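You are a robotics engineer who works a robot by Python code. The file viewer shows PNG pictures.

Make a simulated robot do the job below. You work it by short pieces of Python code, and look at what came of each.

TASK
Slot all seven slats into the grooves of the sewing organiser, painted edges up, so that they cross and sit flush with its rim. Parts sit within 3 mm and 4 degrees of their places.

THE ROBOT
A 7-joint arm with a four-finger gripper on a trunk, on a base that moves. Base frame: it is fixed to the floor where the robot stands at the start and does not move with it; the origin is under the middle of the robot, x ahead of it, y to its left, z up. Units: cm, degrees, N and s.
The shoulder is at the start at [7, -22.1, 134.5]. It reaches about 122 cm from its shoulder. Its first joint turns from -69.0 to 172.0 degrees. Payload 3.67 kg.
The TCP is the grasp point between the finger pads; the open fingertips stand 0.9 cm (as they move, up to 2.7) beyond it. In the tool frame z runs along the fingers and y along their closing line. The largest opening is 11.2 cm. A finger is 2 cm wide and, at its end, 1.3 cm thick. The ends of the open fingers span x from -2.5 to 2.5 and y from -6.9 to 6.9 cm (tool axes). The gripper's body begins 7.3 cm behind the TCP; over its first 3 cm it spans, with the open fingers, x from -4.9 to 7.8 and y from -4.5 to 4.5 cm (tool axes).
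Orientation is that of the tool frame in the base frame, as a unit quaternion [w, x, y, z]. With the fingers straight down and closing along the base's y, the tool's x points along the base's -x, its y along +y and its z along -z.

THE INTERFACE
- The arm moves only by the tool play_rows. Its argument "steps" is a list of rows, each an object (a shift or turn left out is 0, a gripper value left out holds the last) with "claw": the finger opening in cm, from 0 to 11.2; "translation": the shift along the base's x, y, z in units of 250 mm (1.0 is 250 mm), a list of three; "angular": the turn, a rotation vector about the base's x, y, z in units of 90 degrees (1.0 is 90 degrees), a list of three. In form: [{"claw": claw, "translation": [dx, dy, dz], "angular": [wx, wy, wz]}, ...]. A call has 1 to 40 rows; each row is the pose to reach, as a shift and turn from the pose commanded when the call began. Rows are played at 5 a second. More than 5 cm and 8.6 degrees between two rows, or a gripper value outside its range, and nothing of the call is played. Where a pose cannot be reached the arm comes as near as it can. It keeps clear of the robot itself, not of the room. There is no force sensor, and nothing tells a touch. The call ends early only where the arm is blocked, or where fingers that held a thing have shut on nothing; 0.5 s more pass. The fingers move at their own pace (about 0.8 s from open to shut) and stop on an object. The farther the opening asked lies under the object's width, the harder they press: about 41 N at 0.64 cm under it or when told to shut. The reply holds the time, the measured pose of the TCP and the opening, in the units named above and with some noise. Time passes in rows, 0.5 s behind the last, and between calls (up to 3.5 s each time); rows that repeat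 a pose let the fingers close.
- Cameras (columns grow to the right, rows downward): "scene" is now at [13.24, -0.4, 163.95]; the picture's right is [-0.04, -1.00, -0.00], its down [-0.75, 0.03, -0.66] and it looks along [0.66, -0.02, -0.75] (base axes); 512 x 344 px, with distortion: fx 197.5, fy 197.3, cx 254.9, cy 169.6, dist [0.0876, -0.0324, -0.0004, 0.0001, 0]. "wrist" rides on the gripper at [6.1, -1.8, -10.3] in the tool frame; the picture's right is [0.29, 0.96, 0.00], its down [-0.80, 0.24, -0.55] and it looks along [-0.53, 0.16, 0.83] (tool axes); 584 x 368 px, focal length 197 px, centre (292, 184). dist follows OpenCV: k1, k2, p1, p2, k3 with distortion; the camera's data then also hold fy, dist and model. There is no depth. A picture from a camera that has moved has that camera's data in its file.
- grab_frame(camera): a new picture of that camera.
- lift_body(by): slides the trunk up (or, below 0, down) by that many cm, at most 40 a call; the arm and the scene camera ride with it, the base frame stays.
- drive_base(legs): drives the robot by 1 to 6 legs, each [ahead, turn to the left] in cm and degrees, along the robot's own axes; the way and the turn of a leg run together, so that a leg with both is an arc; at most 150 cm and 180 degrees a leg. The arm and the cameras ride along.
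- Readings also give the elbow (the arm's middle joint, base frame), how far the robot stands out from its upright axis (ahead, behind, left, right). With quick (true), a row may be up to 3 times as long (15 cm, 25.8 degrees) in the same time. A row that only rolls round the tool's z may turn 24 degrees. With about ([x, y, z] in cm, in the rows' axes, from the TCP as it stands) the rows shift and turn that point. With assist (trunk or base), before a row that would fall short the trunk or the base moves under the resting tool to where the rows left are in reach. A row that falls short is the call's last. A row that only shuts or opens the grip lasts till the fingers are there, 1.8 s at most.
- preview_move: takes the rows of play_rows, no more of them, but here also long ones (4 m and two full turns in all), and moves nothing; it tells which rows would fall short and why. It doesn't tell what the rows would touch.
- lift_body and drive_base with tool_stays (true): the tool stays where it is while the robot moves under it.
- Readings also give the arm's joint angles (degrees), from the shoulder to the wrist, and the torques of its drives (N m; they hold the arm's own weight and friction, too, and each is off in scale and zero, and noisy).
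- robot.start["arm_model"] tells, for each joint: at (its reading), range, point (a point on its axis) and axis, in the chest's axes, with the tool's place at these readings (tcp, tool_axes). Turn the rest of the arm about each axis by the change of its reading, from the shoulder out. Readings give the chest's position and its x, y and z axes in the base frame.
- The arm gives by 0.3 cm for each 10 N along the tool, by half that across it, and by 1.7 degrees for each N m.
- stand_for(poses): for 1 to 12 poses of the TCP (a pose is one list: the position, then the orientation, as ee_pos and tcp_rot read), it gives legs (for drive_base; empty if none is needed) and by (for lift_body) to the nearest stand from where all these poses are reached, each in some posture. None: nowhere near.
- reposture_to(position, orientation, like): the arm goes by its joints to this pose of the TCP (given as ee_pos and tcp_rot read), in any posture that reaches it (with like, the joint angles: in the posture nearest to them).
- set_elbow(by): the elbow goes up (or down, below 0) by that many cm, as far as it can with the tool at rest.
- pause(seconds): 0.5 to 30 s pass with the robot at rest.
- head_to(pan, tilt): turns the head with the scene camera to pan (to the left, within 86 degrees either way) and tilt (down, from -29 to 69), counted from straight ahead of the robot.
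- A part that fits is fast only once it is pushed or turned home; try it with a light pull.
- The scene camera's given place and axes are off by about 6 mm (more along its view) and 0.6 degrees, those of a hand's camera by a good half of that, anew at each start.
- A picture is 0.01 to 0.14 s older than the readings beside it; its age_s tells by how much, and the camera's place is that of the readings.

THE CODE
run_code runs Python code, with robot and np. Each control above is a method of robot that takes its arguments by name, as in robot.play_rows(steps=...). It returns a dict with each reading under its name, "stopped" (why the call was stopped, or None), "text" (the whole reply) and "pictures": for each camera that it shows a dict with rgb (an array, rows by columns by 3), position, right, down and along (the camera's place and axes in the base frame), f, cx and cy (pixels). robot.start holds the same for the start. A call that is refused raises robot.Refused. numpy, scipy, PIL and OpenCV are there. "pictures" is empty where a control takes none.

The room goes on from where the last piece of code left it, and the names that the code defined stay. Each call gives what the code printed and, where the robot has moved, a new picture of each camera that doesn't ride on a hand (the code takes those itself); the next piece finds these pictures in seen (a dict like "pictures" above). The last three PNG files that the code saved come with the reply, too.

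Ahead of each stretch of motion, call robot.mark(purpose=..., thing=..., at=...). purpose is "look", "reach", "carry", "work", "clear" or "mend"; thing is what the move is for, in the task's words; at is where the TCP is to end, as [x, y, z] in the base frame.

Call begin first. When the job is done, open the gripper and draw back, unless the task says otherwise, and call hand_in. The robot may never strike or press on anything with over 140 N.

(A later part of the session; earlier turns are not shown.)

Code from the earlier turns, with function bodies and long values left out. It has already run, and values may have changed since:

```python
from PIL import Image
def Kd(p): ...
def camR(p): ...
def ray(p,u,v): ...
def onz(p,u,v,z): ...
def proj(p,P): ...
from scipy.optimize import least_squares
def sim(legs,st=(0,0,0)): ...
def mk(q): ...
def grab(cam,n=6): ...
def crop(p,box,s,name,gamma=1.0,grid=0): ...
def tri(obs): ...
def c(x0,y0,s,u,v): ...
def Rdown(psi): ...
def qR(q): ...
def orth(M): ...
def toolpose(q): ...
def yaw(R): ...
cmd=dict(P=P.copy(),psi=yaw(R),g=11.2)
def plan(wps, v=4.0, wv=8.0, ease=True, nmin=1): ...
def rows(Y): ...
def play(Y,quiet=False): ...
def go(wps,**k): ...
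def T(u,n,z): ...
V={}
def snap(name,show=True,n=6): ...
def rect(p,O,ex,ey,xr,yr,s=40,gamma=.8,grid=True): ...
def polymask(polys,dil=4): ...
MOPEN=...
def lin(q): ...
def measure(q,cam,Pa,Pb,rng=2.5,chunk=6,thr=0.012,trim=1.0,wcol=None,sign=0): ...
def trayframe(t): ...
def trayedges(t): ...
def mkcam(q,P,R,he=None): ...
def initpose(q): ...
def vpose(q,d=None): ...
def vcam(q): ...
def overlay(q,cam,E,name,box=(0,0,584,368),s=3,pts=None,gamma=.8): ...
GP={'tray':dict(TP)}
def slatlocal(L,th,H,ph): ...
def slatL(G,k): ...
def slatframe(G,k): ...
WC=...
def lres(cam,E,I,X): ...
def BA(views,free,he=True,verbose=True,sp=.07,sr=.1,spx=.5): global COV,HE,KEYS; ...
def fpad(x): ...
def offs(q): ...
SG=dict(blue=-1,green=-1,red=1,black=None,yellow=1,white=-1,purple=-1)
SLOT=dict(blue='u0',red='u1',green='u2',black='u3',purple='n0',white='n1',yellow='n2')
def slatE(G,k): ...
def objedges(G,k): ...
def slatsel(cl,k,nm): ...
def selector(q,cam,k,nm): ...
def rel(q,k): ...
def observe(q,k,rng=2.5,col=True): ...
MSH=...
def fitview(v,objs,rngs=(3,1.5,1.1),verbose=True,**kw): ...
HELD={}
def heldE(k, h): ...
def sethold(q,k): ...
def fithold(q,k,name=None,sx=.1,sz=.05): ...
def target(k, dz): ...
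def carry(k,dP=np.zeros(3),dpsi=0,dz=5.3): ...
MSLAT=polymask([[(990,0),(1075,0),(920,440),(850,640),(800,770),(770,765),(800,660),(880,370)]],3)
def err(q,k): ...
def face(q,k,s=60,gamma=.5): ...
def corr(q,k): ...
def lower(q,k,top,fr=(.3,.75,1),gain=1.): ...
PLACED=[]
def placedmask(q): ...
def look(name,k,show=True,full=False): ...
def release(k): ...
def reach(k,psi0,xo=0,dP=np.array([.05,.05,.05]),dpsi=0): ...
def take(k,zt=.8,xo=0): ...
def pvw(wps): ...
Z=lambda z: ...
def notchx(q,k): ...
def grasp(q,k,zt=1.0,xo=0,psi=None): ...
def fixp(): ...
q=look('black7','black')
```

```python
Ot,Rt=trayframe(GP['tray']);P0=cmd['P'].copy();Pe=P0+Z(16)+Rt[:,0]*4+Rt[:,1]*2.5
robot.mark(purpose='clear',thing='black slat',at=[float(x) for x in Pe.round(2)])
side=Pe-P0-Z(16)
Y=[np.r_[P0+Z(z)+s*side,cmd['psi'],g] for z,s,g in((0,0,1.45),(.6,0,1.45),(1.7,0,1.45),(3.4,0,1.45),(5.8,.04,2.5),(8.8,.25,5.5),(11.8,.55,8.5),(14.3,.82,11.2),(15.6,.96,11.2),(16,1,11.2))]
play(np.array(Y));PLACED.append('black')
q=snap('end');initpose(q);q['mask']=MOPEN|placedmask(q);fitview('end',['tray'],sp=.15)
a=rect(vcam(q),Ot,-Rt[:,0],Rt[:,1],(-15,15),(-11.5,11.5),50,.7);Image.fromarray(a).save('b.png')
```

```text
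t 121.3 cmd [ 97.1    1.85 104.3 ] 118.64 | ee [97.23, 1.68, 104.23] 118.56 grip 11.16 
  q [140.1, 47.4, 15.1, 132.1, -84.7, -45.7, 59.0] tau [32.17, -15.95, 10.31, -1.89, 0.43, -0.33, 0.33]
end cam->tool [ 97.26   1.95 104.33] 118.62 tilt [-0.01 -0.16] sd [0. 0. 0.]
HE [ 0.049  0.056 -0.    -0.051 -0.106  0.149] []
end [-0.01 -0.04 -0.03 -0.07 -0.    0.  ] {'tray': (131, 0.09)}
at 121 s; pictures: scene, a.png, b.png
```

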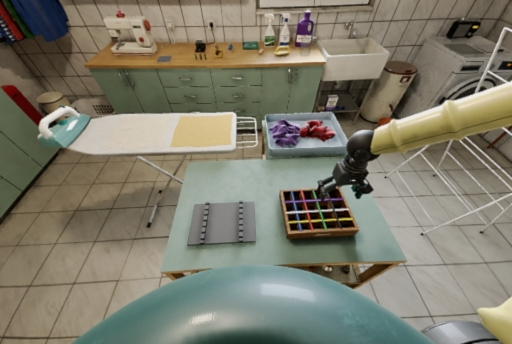

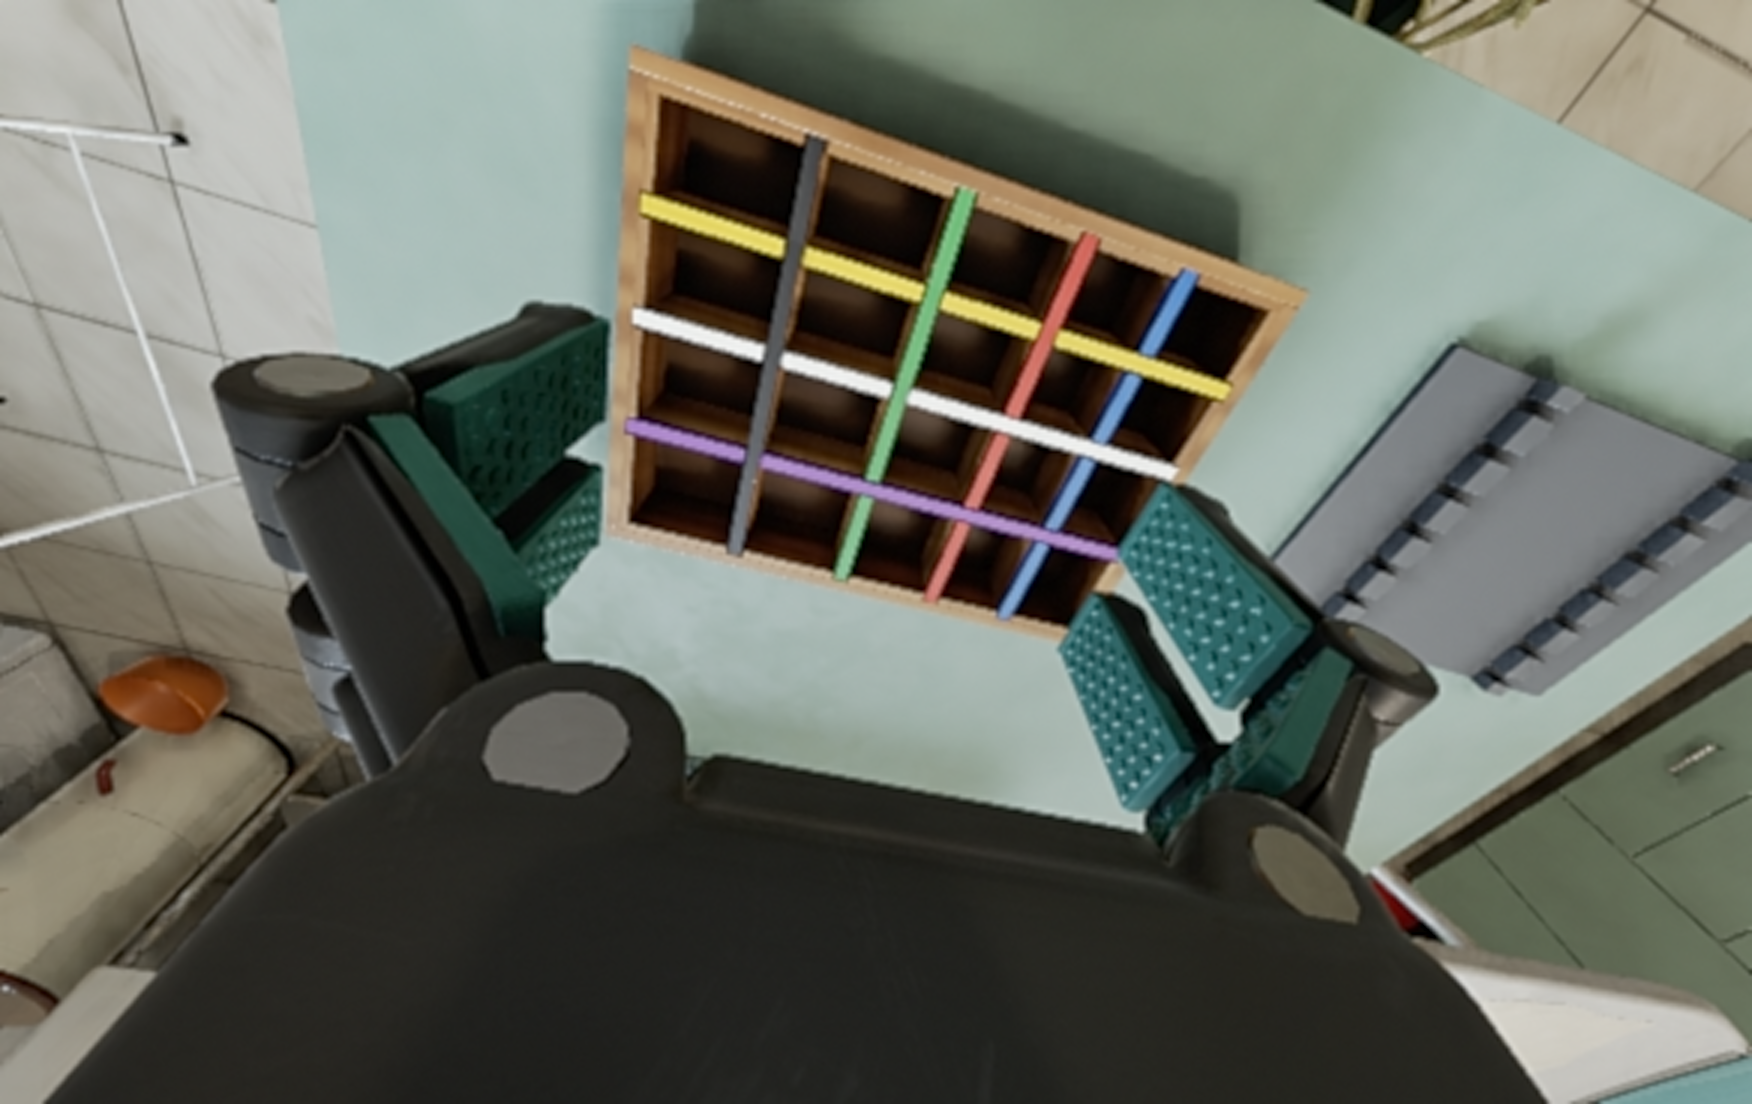

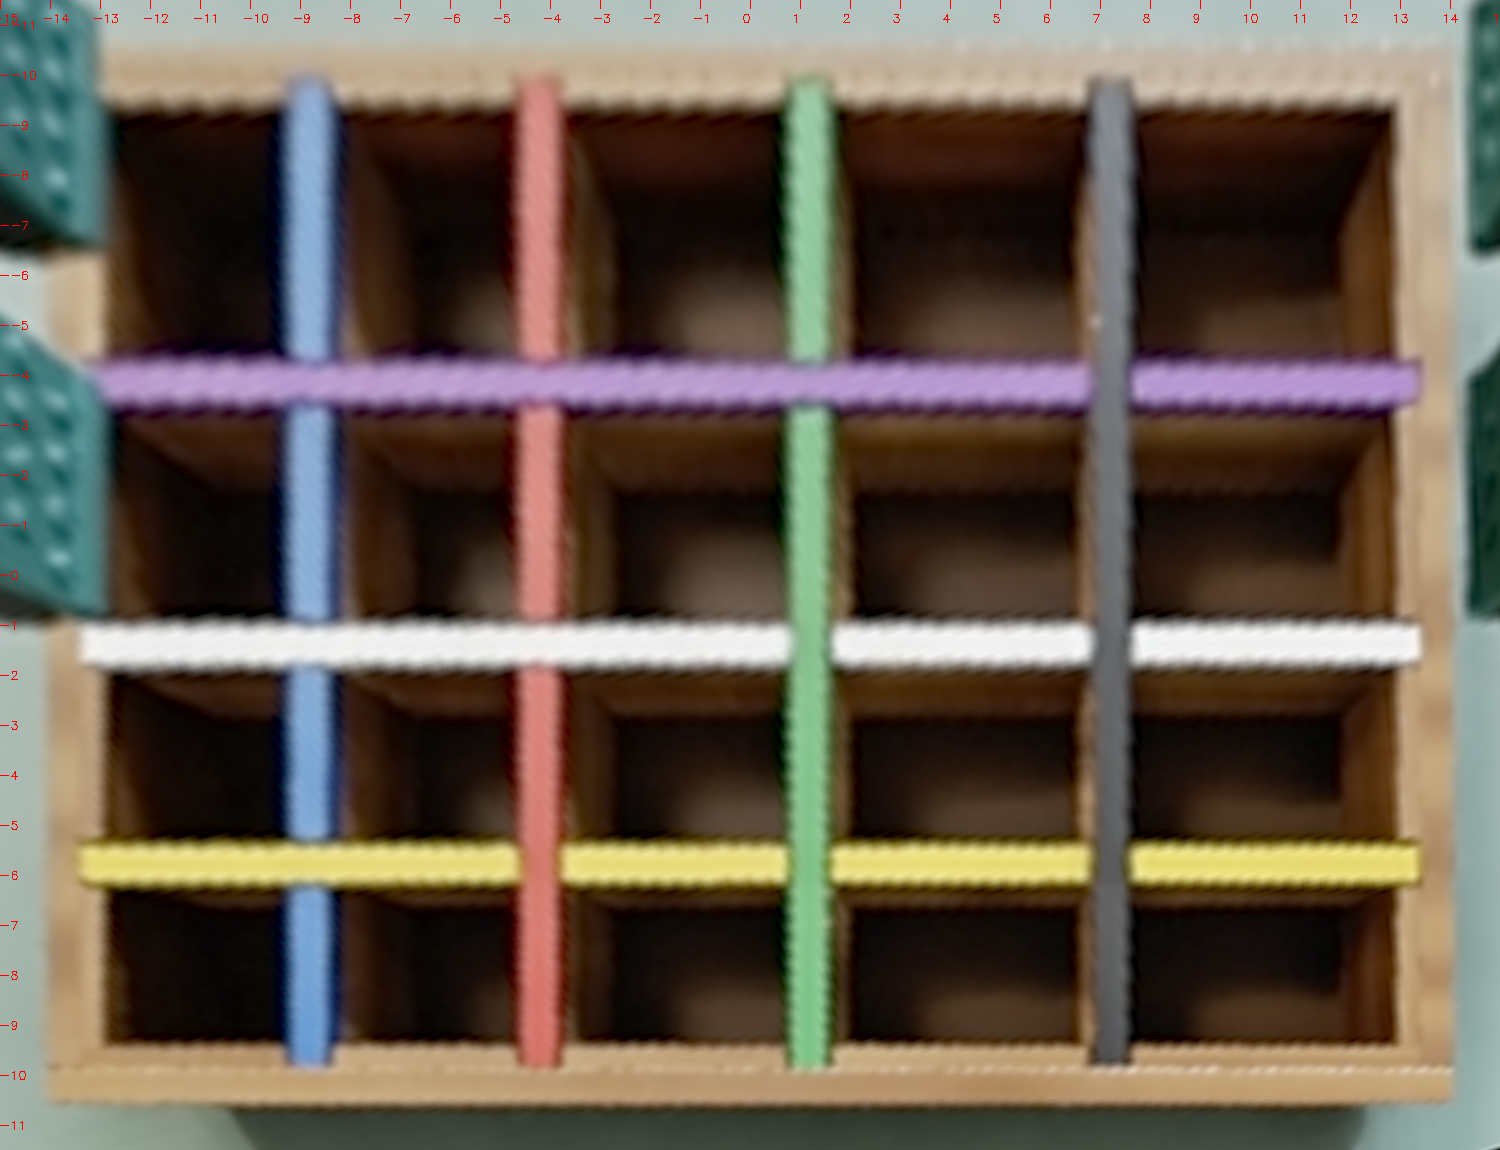

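```python
t=GP['tray']
def placedE(k,x):
    nm,E=slatE(GP,k);g=SLOT[k];L=slatL(GP,k);E=E.copy()
    E[...,1]+=x[1]+x[3]*E[...,0]/(L/2);E[...,2]+=x[2]+x[4]*E[...,0]/(L/2);E[...,0]+=x[0]
    a=t['a']+(90 if g[0]=='u' else 0)+(0 if SG[k]>0 else 180);C=Ot+(Rt[:,0] if g[0]=='u' else Rt[:,1])*t[g]
    O,R=trayframe(dict(cx=C[0],cy=C[1],z=C[2],a=a));return nm,E@R.T+O,O,R
for k in PLACED:
    obs=[]
    for v in('end','black7')+(() if k=='black' else ('black3',))+(() if k in('black','purple') else ('purple6',)):
        q=dict(V[v],mask=MOPEN if v=='end' else (MSH if k=='black' else MSH|MSLAT));cam=vcam(q);nm,E,O,R=placedE(k,np.zeros(5));w=slatsel((cam['position']-O)@R,k,nm);I=[];X=[]
        for i in range(len(E)):
            if w[i] and nm[i][0] in('top','paint','end'):
                for x,g in measure(q,cam,E[i,0],E[i,1],rng=3,trim=1,wcol=None if WC[k] is None else np.array(WC[k])): I.append(i);X.append(x)
        if I: obs.append((cam,np.array(I),np.array(X)))
    s=least_squares(lambda x:np.concatenate([lres(c_,placedE(k,x)[1],I,X) for c_,I,X in obs]+[x/.5]),np.zeros(5),loss='soft_l1',f_scale=.4)
    print(k,'mm: along %.1f across %.1f, top at the ends %.1f %.1f'%(10*s.x[0],10*s.x[1],10*(s.x[2]-s.x[4]),10*(s.x[2]+s.x[4])))
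```

```text
blue mm: along -0.2 across 1.4, top at the ends -0.6 -0.7
yellow mm: along -0.3 across -0.2, top at the ends 0.7 1.1
red mm: along -0.0 across -0.9, top at the ends 0.4 -1.3
white mm: along 0.3 across -0.3, top at the ends 1.1 1.5
green mm: along -0.4 across -0.2, top at the ends 0.3 1.4
purple mm: along 1.3 across 2.2, top at the ends 0.3 -4.1
black mm: along 0.1 across -0.1, top at the ends -3.8 1.0
at 121 s; pictures: none, as the robot has not moved
```

```python
for k in PLACED:
    obs=[]
    for v in('end','black7')+(() if k=='black' else ('black3','black5','black6'))+(() if k in('black','purple') else ('purple6',)):
        q=dict(V[v],mask=MOPEN if v=='end' else (MSH if k=='black' else MSH|MSLAT));cam=vcam(q);nm,E,O,R=placedE(k,np.zeros(5));w=slatsel((cam['position']-O)@R,k,nm);I=[];X=[]
        for i in range(len(E)):
            if w[i] and nm[i][0] in('top',):
                for x,g in measure(q,cam,E[i,0],E[i,1],rng=2,trim=1): I.append(i);X.append(x)
        if I: obs.append((cam,np.array(I),np.array(X)))
    s=least_squares(lambda x:np.concatenate([lres(c_,placedE(k,x)[1],I,X) for c_,I,X in obs]+[x/np.array([.03,.02,1,.02,1])]),np.zeros(5))
    sd=np.sqrt(np.diag(np.linalg.inv(s.jac.T@s.jac)))
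    print(k,'mm: across %.1f, top at the ends %.1f %.1f (+-%.1f)'%(10*s.x[1],10*(s.x[2]-s.x[4]),10*(s.x[2]+s.x[4]),10*np.hypot(sd[2],sd[4])))
ims=[]
for v,k,b in(('black7','purple',(180,185,230,225)),('black7','purple',(450,245,500,285)),('end','black',(220,160,270,200)),('end','black',(247,30,297,70))):
    nm,E,_,_=placedE(k,np.zeros(5));ims.append(overlay(V[v],vcam(V[v]),E[[n[0] in('top','end') for n in nm]],None,b,14))
Image.fromarray(np.vstack([np.hstack(ims[:2]),np.hstack(ims[2:])])).save('a.png')
```

```text
blue mm: across 0.1, top at the ends 0.1 0.3 (+-0.3)
yellow mm: across -0.1, top at the ends -0.7 1.0 (+-1.7)
red mm: across -0.1, top at the ends 0.4 0.0 (+-0.3)
white mm: across -0.5, top at the ends 1.0 0.6 (+-0.4)
green mm: across -0.1, top at the ends 0.3 1.3 (+-0.4)
purple mm: across 0.1, top at the ends 0.8 -0.4 (+-0.5)
black mm: across -0.4, top at the ends 0.0 0.9 (+-1.8)
at 121 s; pictures: a.png
```

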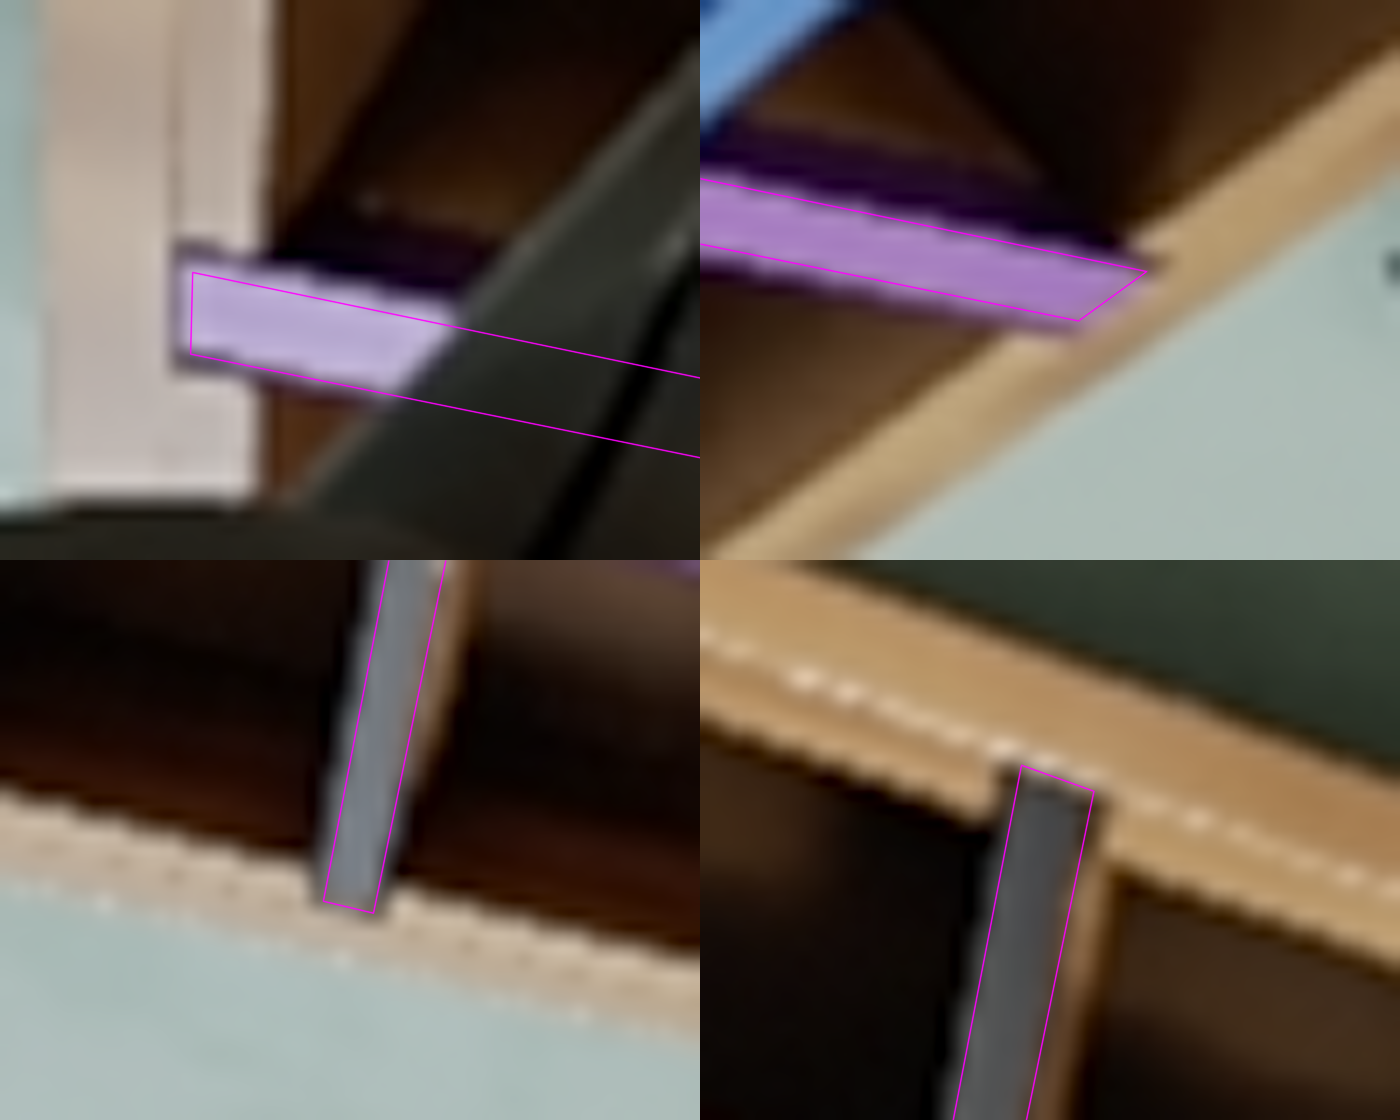

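Request:
hand_in()

```text
Handed in.
```

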